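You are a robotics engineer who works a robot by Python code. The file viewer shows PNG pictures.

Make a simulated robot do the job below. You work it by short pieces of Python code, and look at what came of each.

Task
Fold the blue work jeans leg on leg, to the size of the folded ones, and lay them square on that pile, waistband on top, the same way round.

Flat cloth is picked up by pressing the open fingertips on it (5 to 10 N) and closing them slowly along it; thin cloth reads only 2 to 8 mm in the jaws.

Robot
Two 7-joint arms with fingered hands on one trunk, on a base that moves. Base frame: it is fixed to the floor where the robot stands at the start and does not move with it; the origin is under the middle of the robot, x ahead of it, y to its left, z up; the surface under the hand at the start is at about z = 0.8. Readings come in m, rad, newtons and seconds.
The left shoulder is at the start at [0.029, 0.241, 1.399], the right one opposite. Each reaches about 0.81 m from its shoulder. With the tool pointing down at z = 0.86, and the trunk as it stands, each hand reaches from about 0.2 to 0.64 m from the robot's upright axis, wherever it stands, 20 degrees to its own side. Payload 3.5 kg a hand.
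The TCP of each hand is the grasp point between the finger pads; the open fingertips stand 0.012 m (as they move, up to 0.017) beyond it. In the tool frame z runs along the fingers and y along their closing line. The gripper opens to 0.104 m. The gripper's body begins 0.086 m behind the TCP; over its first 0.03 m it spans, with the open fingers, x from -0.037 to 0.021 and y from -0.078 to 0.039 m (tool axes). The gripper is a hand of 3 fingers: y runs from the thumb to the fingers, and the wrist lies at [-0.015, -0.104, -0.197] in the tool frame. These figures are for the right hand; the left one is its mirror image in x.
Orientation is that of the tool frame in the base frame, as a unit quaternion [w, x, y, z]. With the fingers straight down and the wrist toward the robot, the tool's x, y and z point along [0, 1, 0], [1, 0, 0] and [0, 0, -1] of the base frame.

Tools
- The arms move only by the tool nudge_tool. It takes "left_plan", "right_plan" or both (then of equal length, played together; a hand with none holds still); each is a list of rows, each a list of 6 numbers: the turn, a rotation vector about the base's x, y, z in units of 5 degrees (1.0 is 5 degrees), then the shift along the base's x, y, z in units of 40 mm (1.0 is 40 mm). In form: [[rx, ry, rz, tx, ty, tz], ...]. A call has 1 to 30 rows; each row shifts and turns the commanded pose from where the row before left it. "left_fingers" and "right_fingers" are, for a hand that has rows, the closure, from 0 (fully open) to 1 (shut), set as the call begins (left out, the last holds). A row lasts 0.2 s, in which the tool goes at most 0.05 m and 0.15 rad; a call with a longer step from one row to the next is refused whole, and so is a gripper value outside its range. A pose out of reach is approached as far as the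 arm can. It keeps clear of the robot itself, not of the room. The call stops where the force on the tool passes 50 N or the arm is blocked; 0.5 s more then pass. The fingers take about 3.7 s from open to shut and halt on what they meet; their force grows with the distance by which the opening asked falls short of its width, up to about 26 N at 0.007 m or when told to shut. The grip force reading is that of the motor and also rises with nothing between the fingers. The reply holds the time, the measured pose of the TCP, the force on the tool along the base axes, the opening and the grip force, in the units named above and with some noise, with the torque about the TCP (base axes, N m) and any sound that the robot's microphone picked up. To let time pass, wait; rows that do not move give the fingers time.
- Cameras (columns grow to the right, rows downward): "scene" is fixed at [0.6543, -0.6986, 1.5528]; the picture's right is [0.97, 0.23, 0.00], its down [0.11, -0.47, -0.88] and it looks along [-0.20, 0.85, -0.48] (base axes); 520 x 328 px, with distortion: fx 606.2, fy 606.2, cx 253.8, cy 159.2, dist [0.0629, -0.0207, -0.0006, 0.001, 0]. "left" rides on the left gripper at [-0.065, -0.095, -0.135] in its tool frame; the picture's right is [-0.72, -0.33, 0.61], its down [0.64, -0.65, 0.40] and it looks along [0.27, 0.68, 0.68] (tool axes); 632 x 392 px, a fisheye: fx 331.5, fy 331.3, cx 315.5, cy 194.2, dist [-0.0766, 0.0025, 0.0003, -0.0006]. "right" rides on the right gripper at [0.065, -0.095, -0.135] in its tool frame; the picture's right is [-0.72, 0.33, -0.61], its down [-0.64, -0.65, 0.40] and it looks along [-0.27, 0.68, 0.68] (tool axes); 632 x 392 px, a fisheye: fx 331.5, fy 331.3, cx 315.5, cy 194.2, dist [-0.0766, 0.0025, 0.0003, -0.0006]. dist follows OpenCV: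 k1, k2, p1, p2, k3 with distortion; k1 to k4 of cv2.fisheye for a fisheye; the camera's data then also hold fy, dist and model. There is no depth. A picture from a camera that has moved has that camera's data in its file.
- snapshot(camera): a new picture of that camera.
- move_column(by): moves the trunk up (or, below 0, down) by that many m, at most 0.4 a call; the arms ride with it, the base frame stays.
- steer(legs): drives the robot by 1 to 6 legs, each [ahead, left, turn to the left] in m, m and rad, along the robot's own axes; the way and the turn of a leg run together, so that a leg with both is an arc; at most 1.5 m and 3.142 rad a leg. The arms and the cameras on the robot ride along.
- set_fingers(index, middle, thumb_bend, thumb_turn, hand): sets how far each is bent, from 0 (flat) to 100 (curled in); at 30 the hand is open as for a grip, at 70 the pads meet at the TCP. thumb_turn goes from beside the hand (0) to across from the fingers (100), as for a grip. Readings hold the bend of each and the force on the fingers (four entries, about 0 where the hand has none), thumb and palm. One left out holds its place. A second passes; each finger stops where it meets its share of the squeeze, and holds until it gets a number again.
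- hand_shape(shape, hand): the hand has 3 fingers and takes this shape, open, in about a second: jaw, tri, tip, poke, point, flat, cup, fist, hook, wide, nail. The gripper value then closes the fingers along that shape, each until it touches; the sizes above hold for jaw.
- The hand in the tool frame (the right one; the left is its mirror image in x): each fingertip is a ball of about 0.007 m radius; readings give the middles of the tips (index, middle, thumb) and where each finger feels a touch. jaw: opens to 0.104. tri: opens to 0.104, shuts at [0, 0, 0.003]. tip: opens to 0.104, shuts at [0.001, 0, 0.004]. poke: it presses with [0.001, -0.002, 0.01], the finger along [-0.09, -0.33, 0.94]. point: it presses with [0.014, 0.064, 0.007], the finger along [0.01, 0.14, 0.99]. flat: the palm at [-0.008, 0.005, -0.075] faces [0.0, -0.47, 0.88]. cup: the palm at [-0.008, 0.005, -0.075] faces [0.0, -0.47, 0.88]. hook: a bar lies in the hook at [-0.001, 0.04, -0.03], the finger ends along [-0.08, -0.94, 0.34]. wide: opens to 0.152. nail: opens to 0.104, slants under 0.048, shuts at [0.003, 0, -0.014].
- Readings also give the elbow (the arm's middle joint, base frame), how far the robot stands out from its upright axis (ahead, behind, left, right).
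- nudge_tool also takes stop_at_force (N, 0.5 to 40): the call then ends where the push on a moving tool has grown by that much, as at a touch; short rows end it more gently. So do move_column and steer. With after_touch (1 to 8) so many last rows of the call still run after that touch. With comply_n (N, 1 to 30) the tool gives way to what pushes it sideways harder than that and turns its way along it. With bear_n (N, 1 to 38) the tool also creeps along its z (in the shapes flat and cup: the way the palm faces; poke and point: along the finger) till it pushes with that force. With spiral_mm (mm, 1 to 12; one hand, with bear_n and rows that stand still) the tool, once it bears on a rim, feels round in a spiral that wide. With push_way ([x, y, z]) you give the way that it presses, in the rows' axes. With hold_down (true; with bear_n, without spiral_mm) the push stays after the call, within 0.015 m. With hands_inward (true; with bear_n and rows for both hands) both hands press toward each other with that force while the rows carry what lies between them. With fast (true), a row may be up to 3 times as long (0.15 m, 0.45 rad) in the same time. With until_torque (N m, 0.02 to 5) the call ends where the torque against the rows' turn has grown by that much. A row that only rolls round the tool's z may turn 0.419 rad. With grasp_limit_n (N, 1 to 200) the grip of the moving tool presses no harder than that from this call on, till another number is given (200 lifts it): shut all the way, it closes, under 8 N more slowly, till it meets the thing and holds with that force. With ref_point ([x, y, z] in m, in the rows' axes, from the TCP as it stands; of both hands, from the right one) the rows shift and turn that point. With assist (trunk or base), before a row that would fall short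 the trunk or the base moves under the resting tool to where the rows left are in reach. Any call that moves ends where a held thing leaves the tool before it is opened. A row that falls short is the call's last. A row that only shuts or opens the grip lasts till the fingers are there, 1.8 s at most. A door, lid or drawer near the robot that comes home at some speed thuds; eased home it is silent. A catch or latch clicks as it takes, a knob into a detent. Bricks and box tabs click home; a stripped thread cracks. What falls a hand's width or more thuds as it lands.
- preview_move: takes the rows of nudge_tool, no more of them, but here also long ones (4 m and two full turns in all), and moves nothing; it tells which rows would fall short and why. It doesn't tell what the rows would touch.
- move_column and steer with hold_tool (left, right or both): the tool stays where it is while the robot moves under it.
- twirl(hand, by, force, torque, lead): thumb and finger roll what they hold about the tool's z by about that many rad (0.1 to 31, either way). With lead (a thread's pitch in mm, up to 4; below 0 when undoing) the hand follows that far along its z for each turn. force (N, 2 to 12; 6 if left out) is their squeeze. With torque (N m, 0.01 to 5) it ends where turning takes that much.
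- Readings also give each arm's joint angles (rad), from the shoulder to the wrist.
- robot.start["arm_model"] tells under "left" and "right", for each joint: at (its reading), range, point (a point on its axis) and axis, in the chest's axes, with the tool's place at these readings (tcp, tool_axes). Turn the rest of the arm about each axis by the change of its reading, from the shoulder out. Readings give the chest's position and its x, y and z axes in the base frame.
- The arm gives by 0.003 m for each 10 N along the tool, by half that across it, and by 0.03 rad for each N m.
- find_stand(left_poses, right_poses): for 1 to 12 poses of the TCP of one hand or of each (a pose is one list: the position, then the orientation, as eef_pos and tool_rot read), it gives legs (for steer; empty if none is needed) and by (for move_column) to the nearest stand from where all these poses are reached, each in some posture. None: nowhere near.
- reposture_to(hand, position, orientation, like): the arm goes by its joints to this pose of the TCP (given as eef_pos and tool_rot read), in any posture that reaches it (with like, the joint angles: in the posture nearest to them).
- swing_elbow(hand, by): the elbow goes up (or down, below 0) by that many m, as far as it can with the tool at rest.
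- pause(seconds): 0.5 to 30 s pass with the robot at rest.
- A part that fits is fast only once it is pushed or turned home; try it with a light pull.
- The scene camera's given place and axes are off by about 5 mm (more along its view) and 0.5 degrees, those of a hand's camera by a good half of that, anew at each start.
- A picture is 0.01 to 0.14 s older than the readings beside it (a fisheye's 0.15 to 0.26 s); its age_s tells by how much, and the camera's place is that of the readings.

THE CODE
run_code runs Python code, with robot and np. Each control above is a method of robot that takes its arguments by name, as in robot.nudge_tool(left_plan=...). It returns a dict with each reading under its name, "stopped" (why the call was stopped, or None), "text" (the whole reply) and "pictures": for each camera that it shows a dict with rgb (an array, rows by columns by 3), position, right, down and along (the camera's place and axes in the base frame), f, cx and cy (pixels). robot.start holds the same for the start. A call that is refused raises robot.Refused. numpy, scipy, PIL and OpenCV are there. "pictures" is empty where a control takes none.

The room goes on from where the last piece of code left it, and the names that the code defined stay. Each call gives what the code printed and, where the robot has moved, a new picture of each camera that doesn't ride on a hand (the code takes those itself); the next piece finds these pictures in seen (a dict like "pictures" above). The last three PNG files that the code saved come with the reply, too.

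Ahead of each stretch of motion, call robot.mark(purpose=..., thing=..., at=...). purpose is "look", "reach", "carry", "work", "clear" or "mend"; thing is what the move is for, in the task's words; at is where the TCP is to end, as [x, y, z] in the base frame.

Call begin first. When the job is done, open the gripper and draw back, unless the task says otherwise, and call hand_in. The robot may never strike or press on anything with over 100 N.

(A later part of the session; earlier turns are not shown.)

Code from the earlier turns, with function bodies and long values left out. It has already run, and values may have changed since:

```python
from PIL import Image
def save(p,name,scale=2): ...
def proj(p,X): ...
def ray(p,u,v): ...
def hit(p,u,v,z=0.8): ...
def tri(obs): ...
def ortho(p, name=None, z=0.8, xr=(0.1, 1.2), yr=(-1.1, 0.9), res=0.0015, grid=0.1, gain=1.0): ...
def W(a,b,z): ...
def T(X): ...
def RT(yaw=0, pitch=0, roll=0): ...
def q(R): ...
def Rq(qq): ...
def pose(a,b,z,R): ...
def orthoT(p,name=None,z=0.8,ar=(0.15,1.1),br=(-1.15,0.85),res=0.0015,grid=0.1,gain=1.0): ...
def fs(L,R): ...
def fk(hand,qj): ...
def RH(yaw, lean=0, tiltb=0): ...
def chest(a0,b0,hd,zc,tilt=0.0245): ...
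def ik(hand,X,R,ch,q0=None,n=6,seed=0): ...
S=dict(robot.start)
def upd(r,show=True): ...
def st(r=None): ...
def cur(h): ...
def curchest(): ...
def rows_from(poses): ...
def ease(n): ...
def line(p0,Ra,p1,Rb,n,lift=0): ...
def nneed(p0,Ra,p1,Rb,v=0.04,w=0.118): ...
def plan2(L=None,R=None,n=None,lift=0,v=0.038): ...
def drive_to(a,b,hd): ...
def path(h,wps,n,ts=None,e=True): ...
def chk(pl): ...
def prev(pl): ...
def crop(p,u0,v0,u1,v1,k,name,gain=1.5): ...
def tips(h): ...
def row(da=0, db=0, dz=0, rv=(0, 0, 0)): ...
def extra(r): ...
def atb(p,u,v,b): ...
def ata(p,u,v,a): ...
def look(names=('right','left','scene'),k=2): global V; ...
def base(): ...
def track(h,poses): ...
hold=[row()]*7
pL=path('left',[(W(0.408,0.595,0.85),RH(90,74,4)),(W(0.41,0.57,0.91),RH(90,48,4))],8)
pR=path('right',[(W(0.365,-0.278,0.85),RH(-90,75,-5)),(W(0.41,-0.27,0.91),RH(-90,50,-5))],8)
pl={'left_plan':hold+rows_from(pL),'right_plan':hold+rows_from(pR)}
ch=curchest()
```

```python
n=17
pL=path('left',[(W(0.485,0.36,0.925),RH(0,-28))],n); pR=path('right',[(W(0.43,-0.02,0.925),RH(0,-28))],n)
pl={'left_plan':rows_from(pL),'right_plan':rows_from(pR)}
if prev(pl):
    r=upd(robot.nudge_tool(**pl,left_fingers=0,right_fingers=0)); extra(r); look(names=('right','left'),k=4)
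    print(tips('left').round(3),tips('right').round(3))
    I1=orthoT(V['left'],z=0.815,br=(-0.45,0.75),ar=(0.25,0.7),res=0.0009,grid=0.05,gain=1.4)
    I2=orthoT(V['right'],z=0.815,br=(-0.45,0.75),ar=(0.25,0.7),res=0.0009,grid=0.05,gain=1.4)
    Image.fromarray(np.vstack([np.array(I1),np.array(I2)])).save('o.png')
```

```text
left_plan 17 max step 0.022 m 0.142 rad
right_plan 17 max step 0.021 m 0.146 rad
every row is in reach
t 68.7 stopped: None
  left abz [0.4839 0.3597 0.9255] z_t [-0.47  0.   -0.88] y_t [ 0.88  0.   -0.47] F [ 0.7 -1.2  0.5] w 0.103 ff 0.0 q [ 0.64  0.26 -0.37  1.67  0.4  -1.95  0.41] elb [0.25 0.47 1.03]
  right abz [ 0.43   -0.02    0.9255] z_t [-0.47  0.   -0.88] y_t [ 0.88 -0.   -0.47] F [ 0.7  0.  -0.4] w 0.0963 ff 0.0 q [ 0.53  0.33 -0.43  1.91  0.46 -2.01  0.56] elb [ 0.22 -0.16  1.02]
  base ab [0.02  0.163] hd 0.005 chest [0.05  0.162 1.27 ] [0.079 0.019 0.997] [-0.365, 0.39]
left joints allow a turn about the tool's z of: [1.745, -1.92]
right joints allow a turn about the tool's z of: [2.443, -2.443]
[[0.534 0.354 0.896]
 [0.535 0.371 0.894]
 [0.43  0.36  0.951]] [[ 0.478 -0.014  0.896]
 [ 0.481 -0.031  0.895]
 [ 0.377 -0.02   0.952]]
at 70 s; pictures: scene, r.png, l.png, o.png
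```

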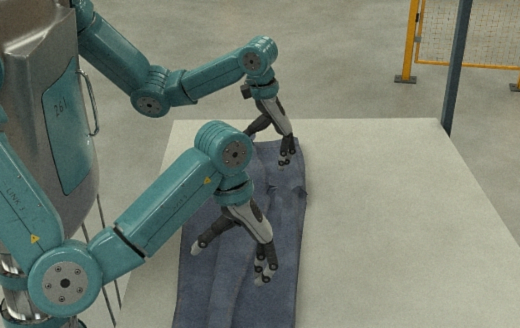

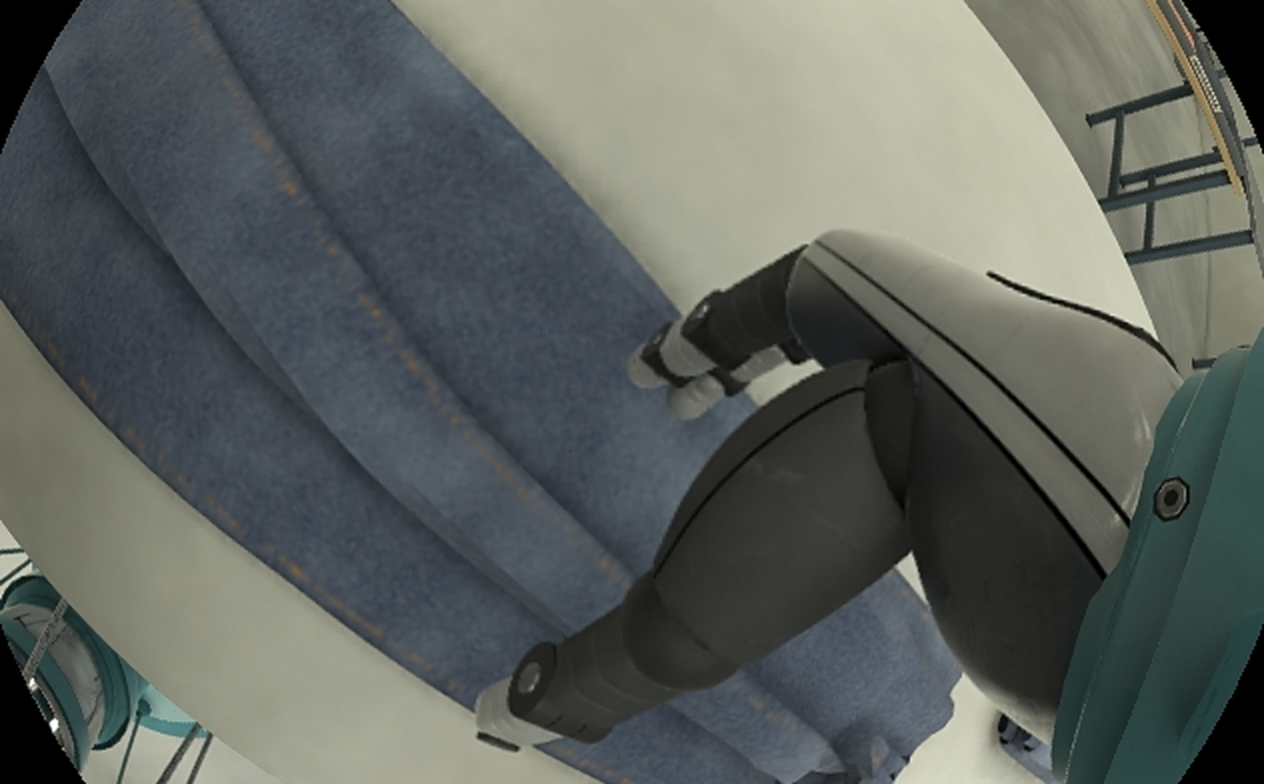

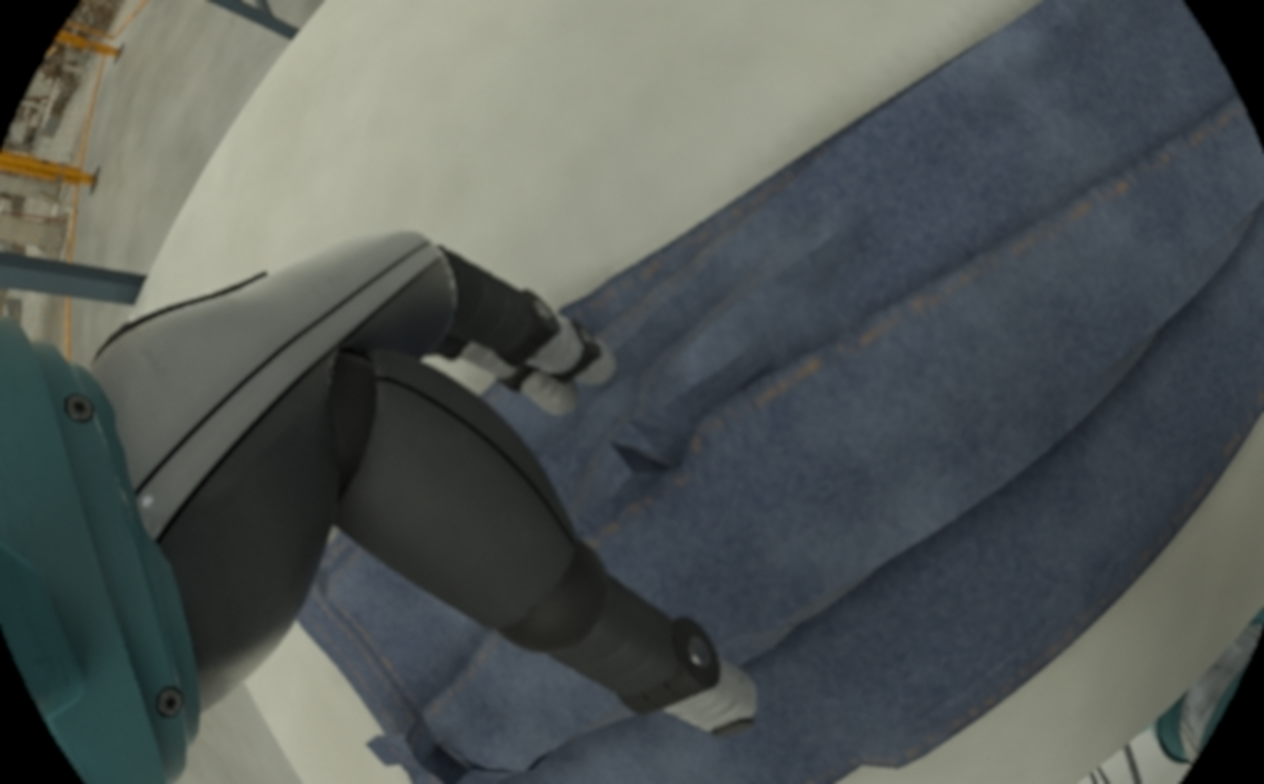

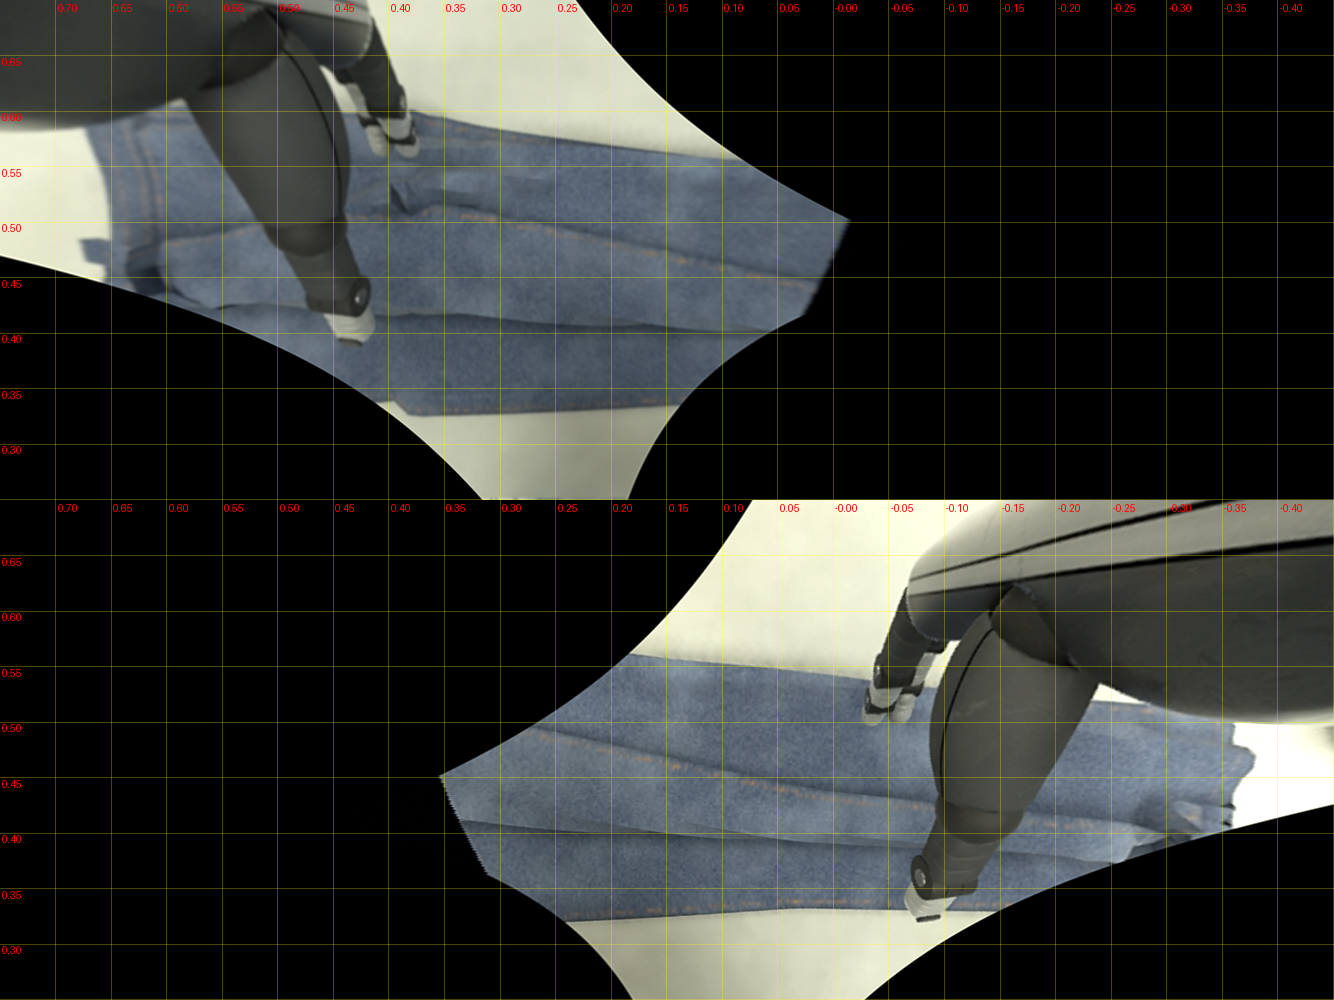

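```python
Rs=RH(0,-28)
def tcp_for_tip(a,b,z,R,tip): return W(a,b,z)-R.apply(tip)
tipL=np.array([0.003,0.059,0.0035]);tipR=np.array([-0.003,0.059,0.0035])
pL=path('left',[(tcp_for_tip(0.54,0.335,0.815,Rs,tipL),Rs)],5); pR=path('right',[(tcp_for_tip(0.462,-0.01,0.815,Rs,tipR),Rs)],5)
Lr=rows_from(pL)+[row(da=-0.015)]*6; Rr=rows_from(pR)+[row(da=-0.009)]*6
pl={'left_plan':Lr,'right_plan':Rr}
if prev(pl):
    r=upd(robot.nudge_tool(**pl)); extra(r); look(k=3)
    print(tips('left').round(3),tips('right').round(3))
```

```text
left_plan 11 max step 0.021 m 0.001 rad
right_plan 11 max step 0.021 m 0.001 rad
every row is in reach
t 74.7 stopped: None
  left abz [0.4009 0.3316 0.8455] z_t [-0.46 -0.   -0.89] y_t [ 0.89 -0.   -0.46] F [ 2.9 -1.   1.2] w 0.1041 ff 0.0 q [ 0.34  0.33 -0.49  1.88  0.35 -1.79  0.56] elb [0.17 0.49 1.  ]
  right abz [ 0.3575 -0.0071  0.8452] z_t [-0.47 -0.   -0.88] y_t [ 0.88  0.   -0.47] F [1.2 0.  0.1] w 0.0952 ff 0.2 q [ 0.26  0.42 -0.56  2.03  0.38 -1.8   0.68] elb [ 0.15 -0.19  1.  ]
  base ab [0.02  0.163] hd 0.005 chest [0.051 0.162 1.27 ] [0.08  0.019 0.997] [-0.365, 0.39]
left joints allow a turn about the tool's z of: [2.443, -0.524]
right joints allow a turn about the tool's z of: [0.349, -3.665]
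[[0.453 0.325 0.816]
 [0.453 0.342 0.814]
 [0.347 0.332 0.871]] [[ 0.406 -0.001  0.816]
 [ 0.408 -0.017  0.815]
 [ 0.305 -0.008  0.872]]
at 76 s; pictures: scene, r.png, l.png, s.png
```

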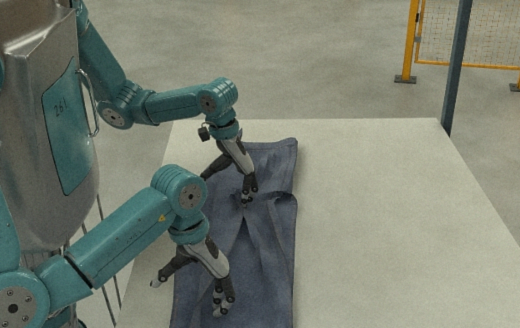

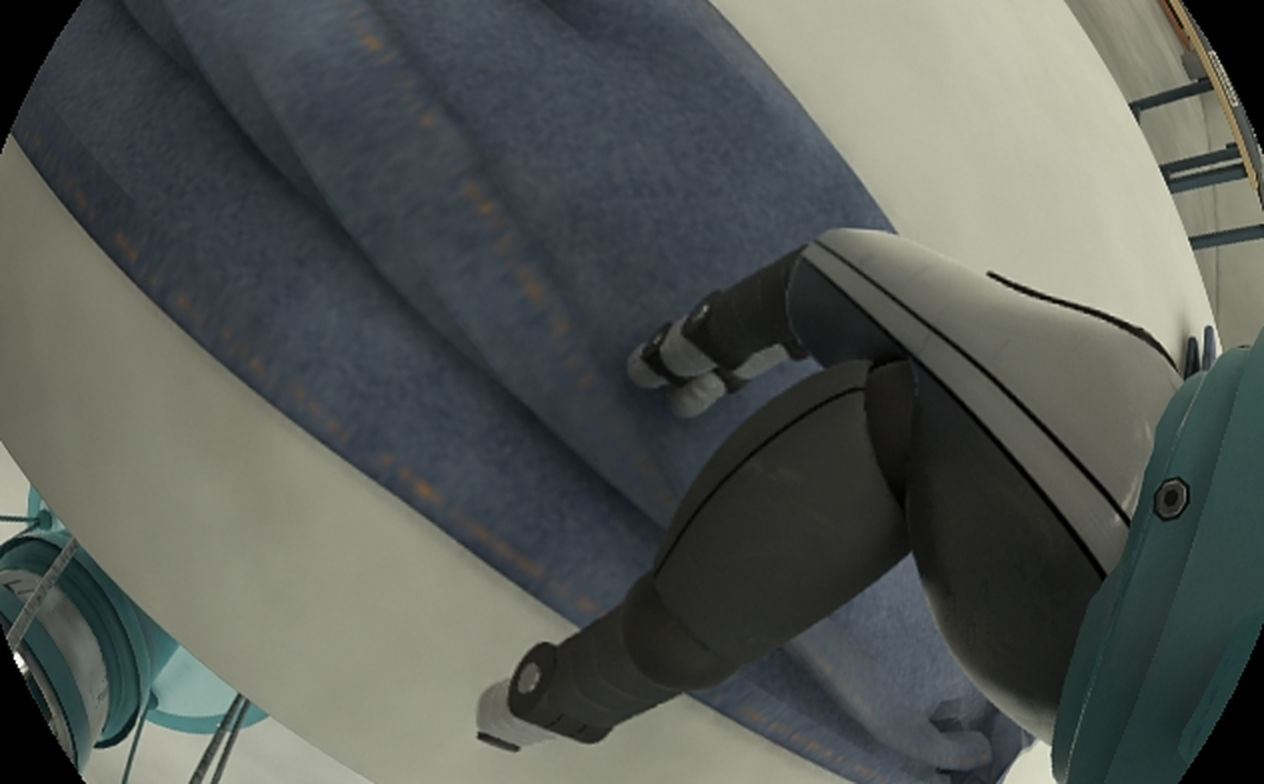

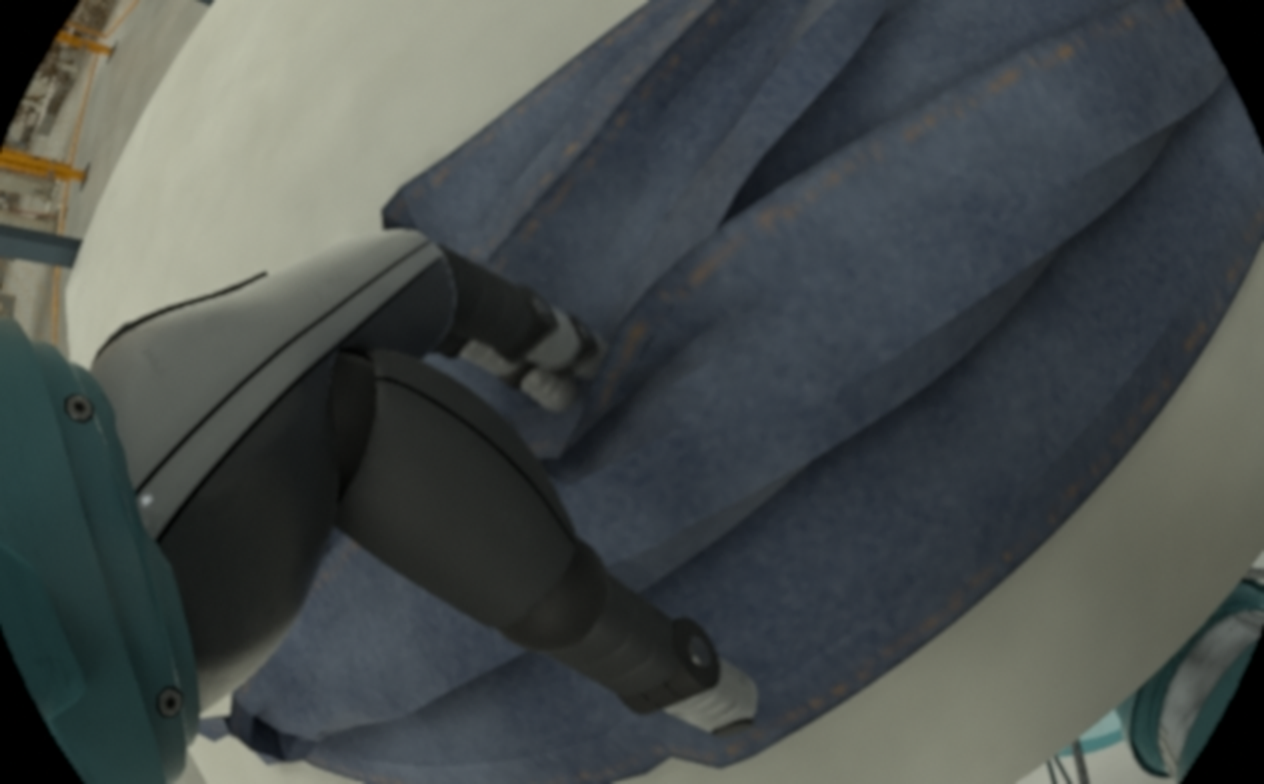

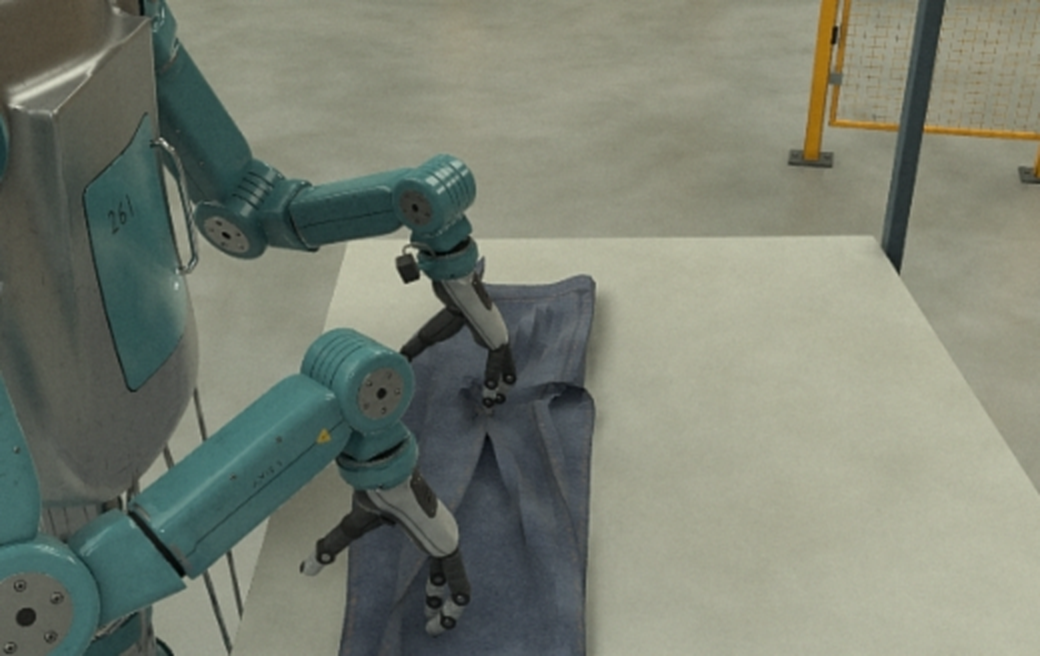

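```python
Lr=[row(da=0.011)]*8; Rr=[row(da=0.007)]*8
r=upd(robot.nudge_tool(left_plan=Lr,right_plan=Rr)); extra(r); look(k=3)
print(tips('left').round(3),tips('right').round(3))
```

```text
t 79.8 stopped: None
  left abz [0.4879 0.3317 0.8457] z_t [-0.47 -0.   -0.88] y_t [ 0.88 -0.   -0.47] F [ 0.3 -0.8  0.6] w 0.1037 ff 0.0 q [ 0.59  0.24 -0.49  1.49  0.37 -1.69  0.45] elb [0.24 0.46 1.02]
  right abz [ 0.413  -0.0073  0.8456] z_t [-0.47 -0.   -0.88] y_t [ 0.88  0.01 -0.47] F [0.3 0.1 0.4] w 0.0959 ff 0.1 q [ 0.41  0.37 -0.55  1.82  0.41 -1.77  0.61] elb [ 0.19 -0.17  1.  ]
  base ab [0.02  0.163] hd 0.005 chest [0.051 0.162 1.27 ] [0.08  0.019 0.997] [-0.365, 0.39]
left joints allow a turn about the tool's z of: [1.396, -1.571]
right joints allow a turn about the tool's z of: [0.524, -2.269]
[[0.539 0.326 0.816]
 [0.538 0.342 0.814]
 [0.434 0.332 0.872]] [[ 0.461 -0.001  0.816]
 [ 0.464 -0.018  0.815]
 [ 0.36  -0.008  0.872]]
at 81 s; pictures: scene, r.png, l.png, s.png
```

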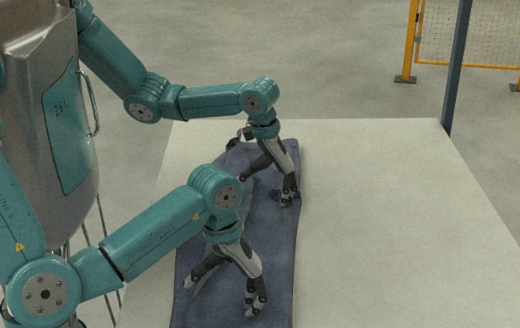

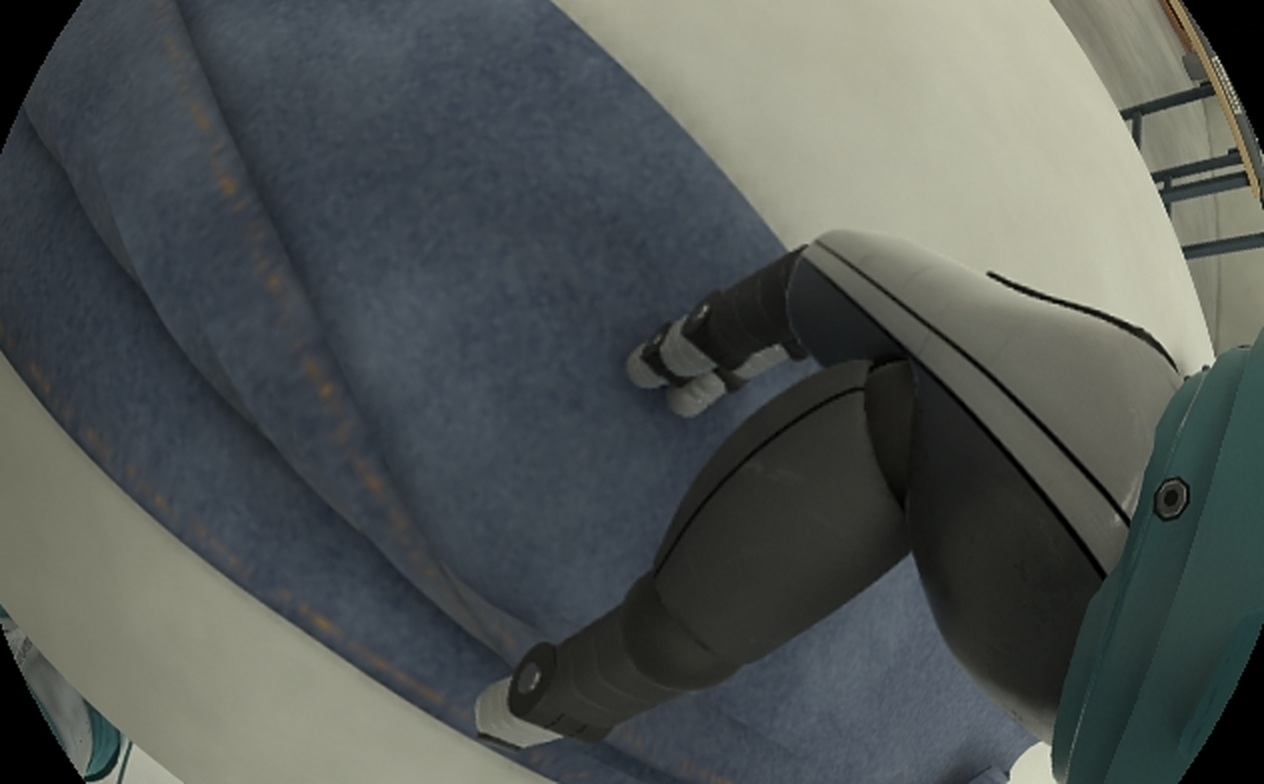

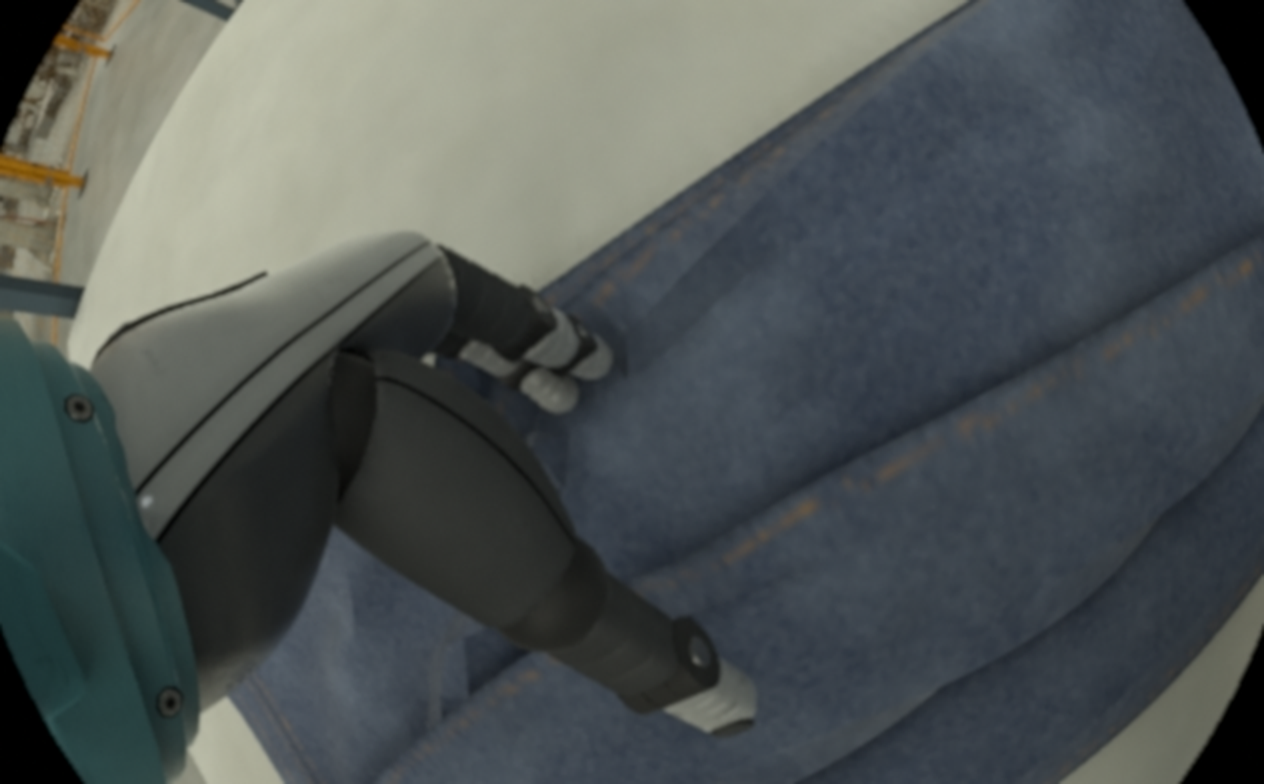

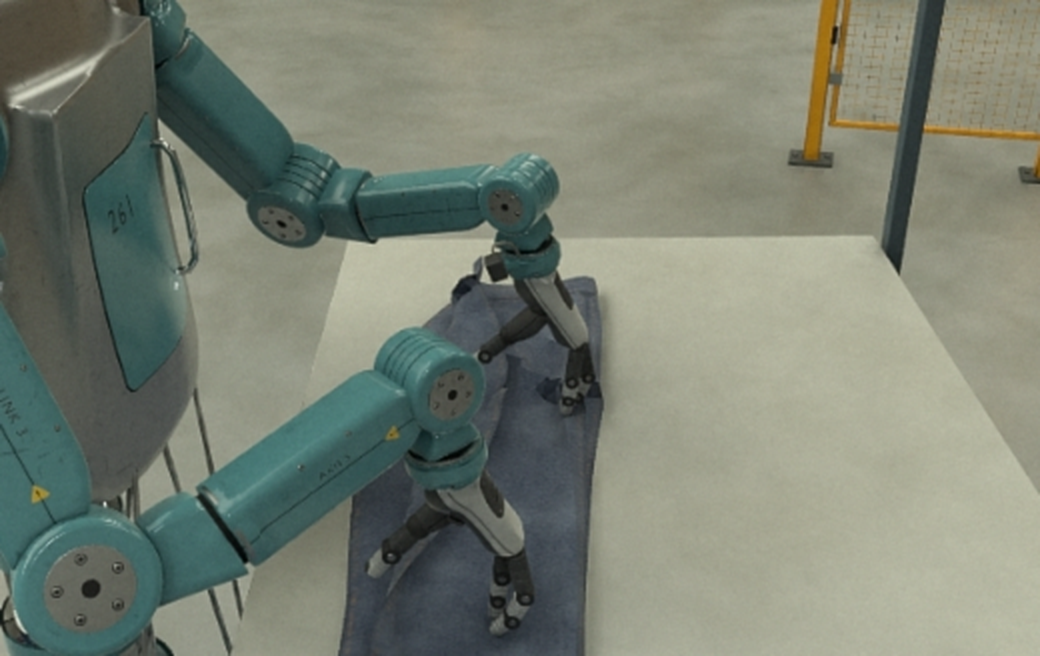

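```python
def three(z=0.815,br=(-0.45,0.75),ar=(0.25,0.7),res=0.0009,cams=('left','right','scene'),name='o.png'):
    Is=[np.array(orthoT(V[c],z=z,br=br,ar=ar,res=res,grid=0.05,gain=1.5)) for c in cams]
    Image.fromarray(np.vstack(Is)).save(name)
three()
```

```text
at 81 s; pictures: o.png
```

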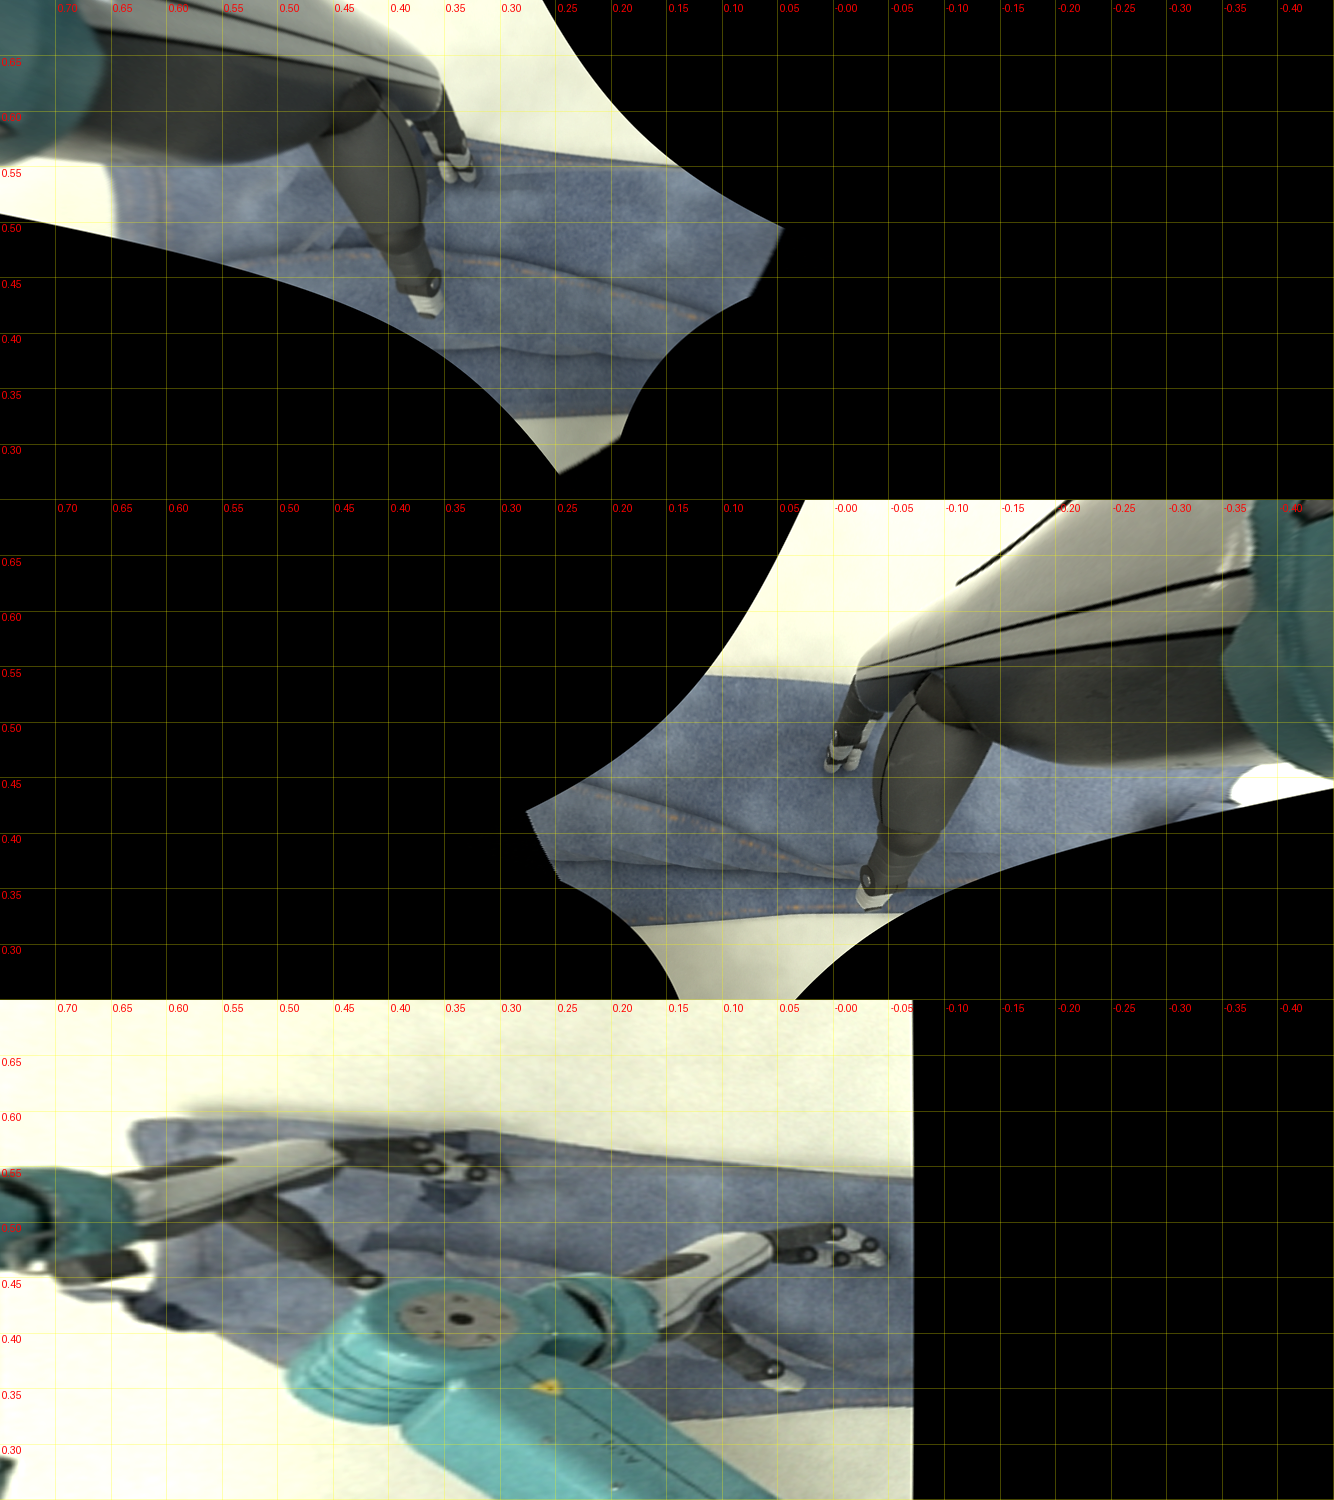

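```python
Rs2=RH(0,-20)
pL=path('left',[(tcp_for_tip(0.552,0.335,0.816,Rs,tipL),Rs),(tcp_for_tip(0.548,0.345,0.85,Rs,tipL),Rs),(tcp_for_tip(0.468,0.44,0.85,Rs2,tipL),Rs2)],11,ts=[0,0.18,0.45,1])
pR=path('right',[(tcp_for_tip(0.462,-0.008,0.85,Rs,tipR),Rs),(tcp_for_tip(0.428,0.18,0.85,Rs2,tipR),Rs2)],11,ts=[0,0.25,1])
pl={'left_plan':rows_from(pL),'right_plan':rows_from(pR)}
if prev(pl):
    r=upd(robot.nudge_tool(**pl)); extra(r); look(names=('left','right'),k=3)
    print(tips('left').round(3),tips('right').round(3)); three(z=0.818)
```

```text
left_plan 11 max step 0.027 m 0.028 rad
right_plan 11 max step 0.034 m 0.021 rad
every row is in reach
t 85.6 stopped: None
  left abz [0.4142 0.4368 0.8732] z_t [-0.34  0.   -0.94] y_t [ 0.94  0.   -0.34] F [ 1.2 -0.8  0.4] w 0.1041 ff 0.1 q [ 0.22  0.55 -0.25  2.    0.48 -1.67  0.42] elb [0.14 0.55 1.01]
  right abz [0.3737 0.1832 0.8733] z_t [-0.34 -0.   -0.94] y_t [ 0.94 -0.   -0.34] F [ 0.4 -0.1 -0.2] w 0.0963 ff 0.0 q [ 0.66  0.1  -1.12  1.79  0.3  -1.82  1.18] elb [ 0.25 -0.08  1.02]
  base ab [0.02  0.163] hd 0.005 chest [0.051 0.161 1.27 ] [0.08  0.018 0.997] [-0.365, 0.39]
left joints allow a turn about the tool's z of: [3.316, -0.698]
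right joints allow a turn about the tool's z of: [0.349, -2.793]
[[0.469 0.431 0.85 ]
 [0.468 0.447 0.849]
 [0.357 0.437 0.891]] [[0.426 0.189 0.851]
 [0.428 0.172 0.85 ]
 [0.318 0.183 0.892]]
at 87 s; pictures: scene, l.png, r.png, o.png
```

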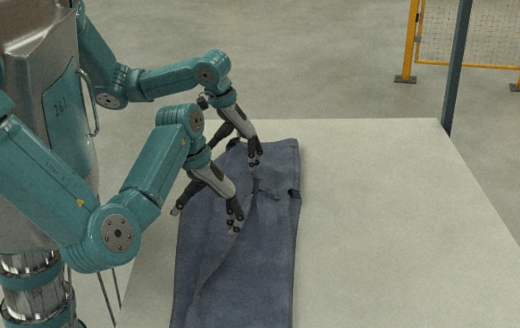

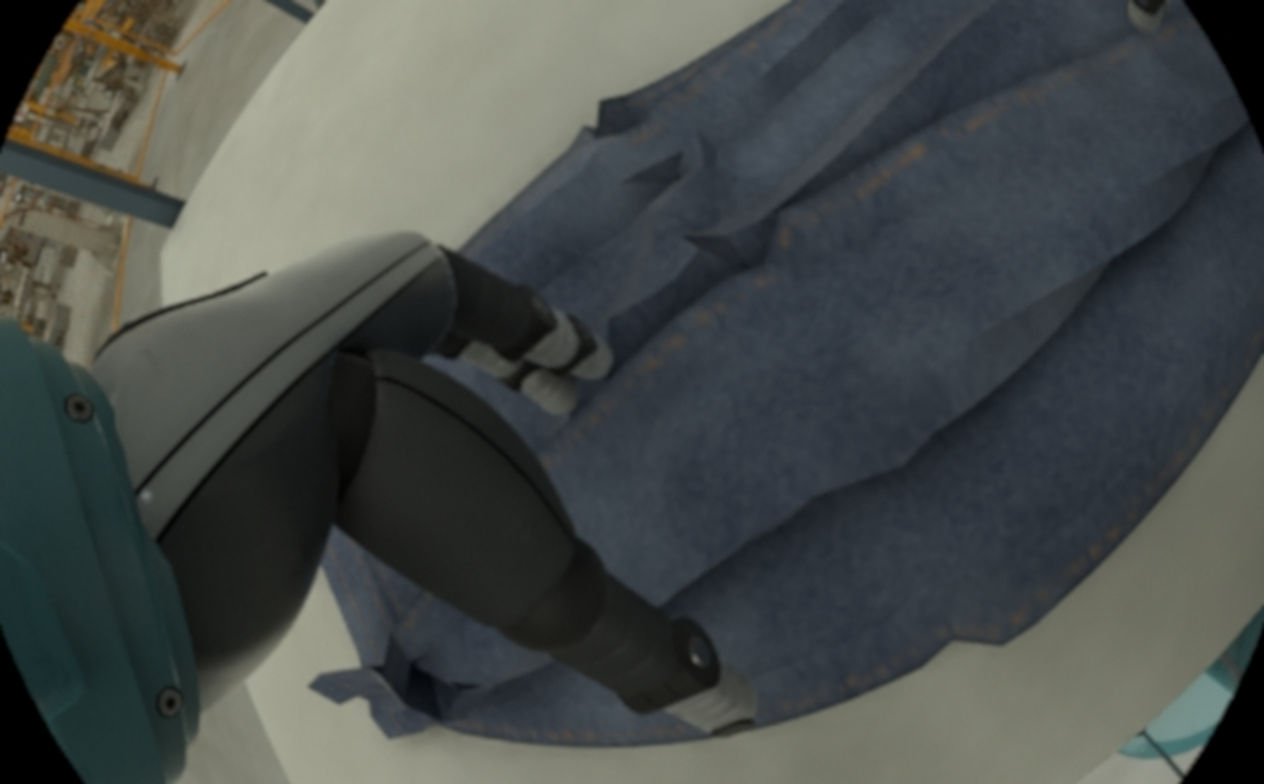

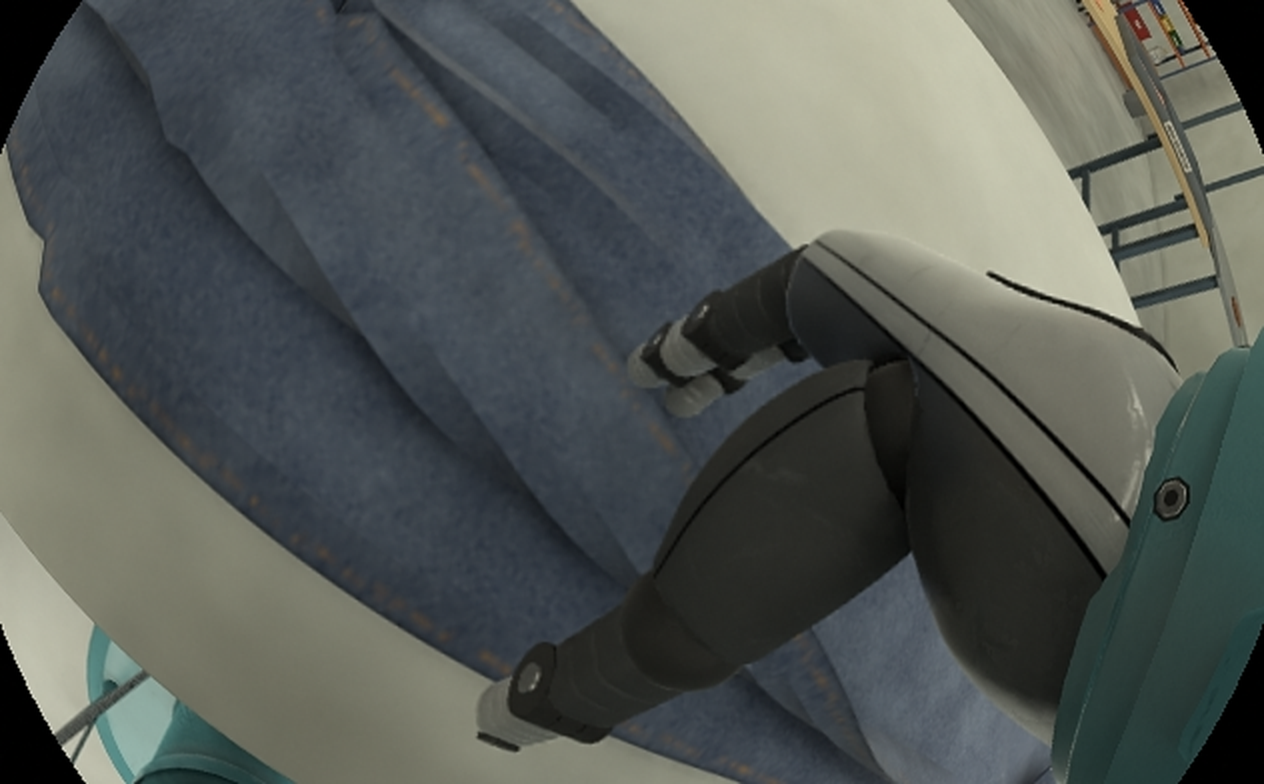

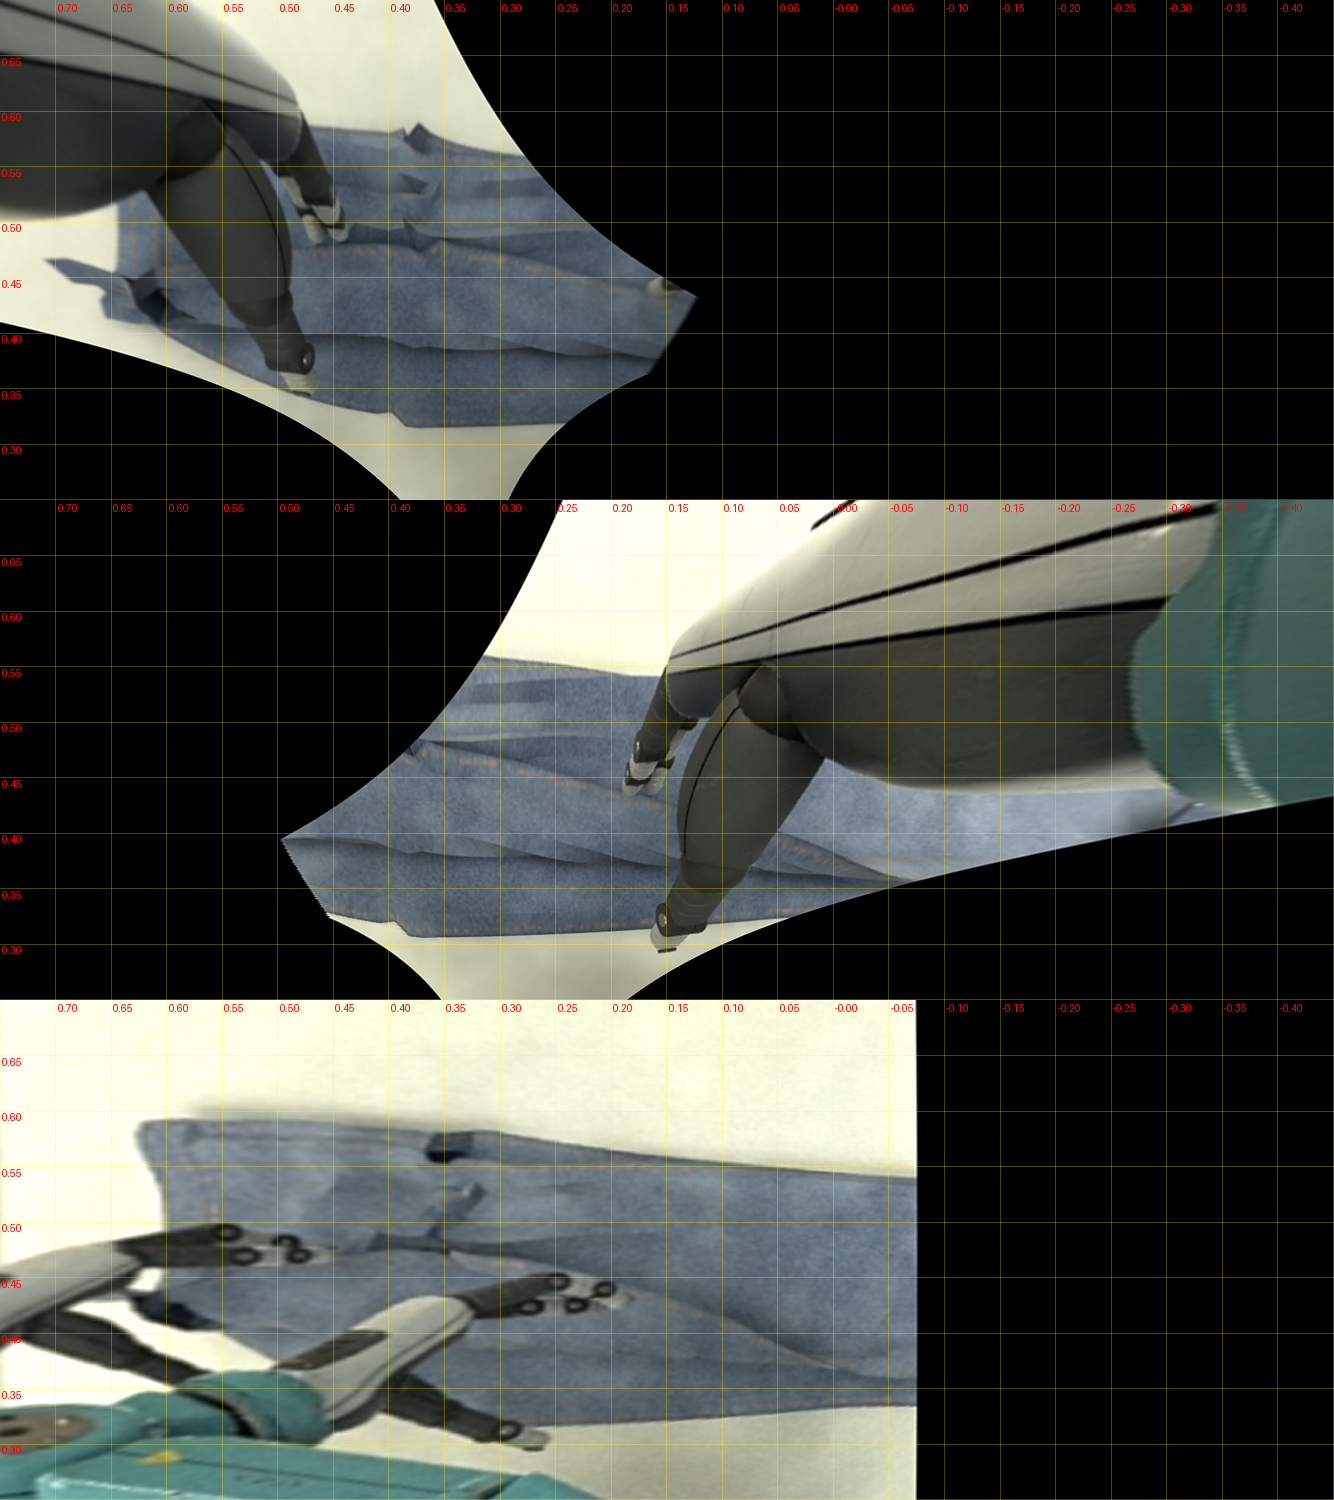

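```python
Lr=[row(dz=-0.012),row(dz=-0.012),row(dz=-0.007)]+[row(da=-0.012)]*6; Rr=[row(dz=-0.012),row(dz=-0.012),row(dz=-0.008)]+[row(da=-0.009)]*6
r=upd(robot.nudge_tool(left_plan=Lr,right_plan=Rr)); extra(r); look(names=('left','right'),k=2)
print(tips('left').round(3),tips('right').round(3)); three(z=0.818)
```

```text
t 90.8 stopped: None
  left abz [0.3417 0.4372 0.8424] z_t [-0.34  0.   -0.94] y_t [ 0.94  0.   -0.34] F [ 1.6 -0.8  0.9] w 0.1041 ff 0.0 q [-0.07  0.61 -0.2   2.18  0.43 -1.56  0.48] elb [0.06 0.57 1.02]
  right abz [0.3192 0.1834 0.8411] z_t [-0.34 -0.   -0.94] y_t [ 0.94 -0.   -0.34] F [0.9 0.6 0.6] w 0.0963 ff 0.2 q [ 0.53  0.14 -1.21  1.88  0.19 -1.8   1.25] elb [ 0.21 -0.09  1.  ]
  base ab [0.02  0.163] hd 0.005 chest [0.051 0.162 1.27 ] [0.08  0.019 0.997] [-0.365, 0.39]
left joints allow a turn about the tool's z of: [3.84, -1.047]
right joints allow a turn about the tool's z of: [0.349, -4.014]
[[0.397 0.432 0.82 ]
 [0.396 0.448 0.818]
 [0.285 0.437 0.861]] [[0.371 0.189 0.818]
 [0.373 0.173 0.817]
 [0.263 0.183 0.86 ]]
at 92 s; pictures: scene, l.png, r.png, o.png
```

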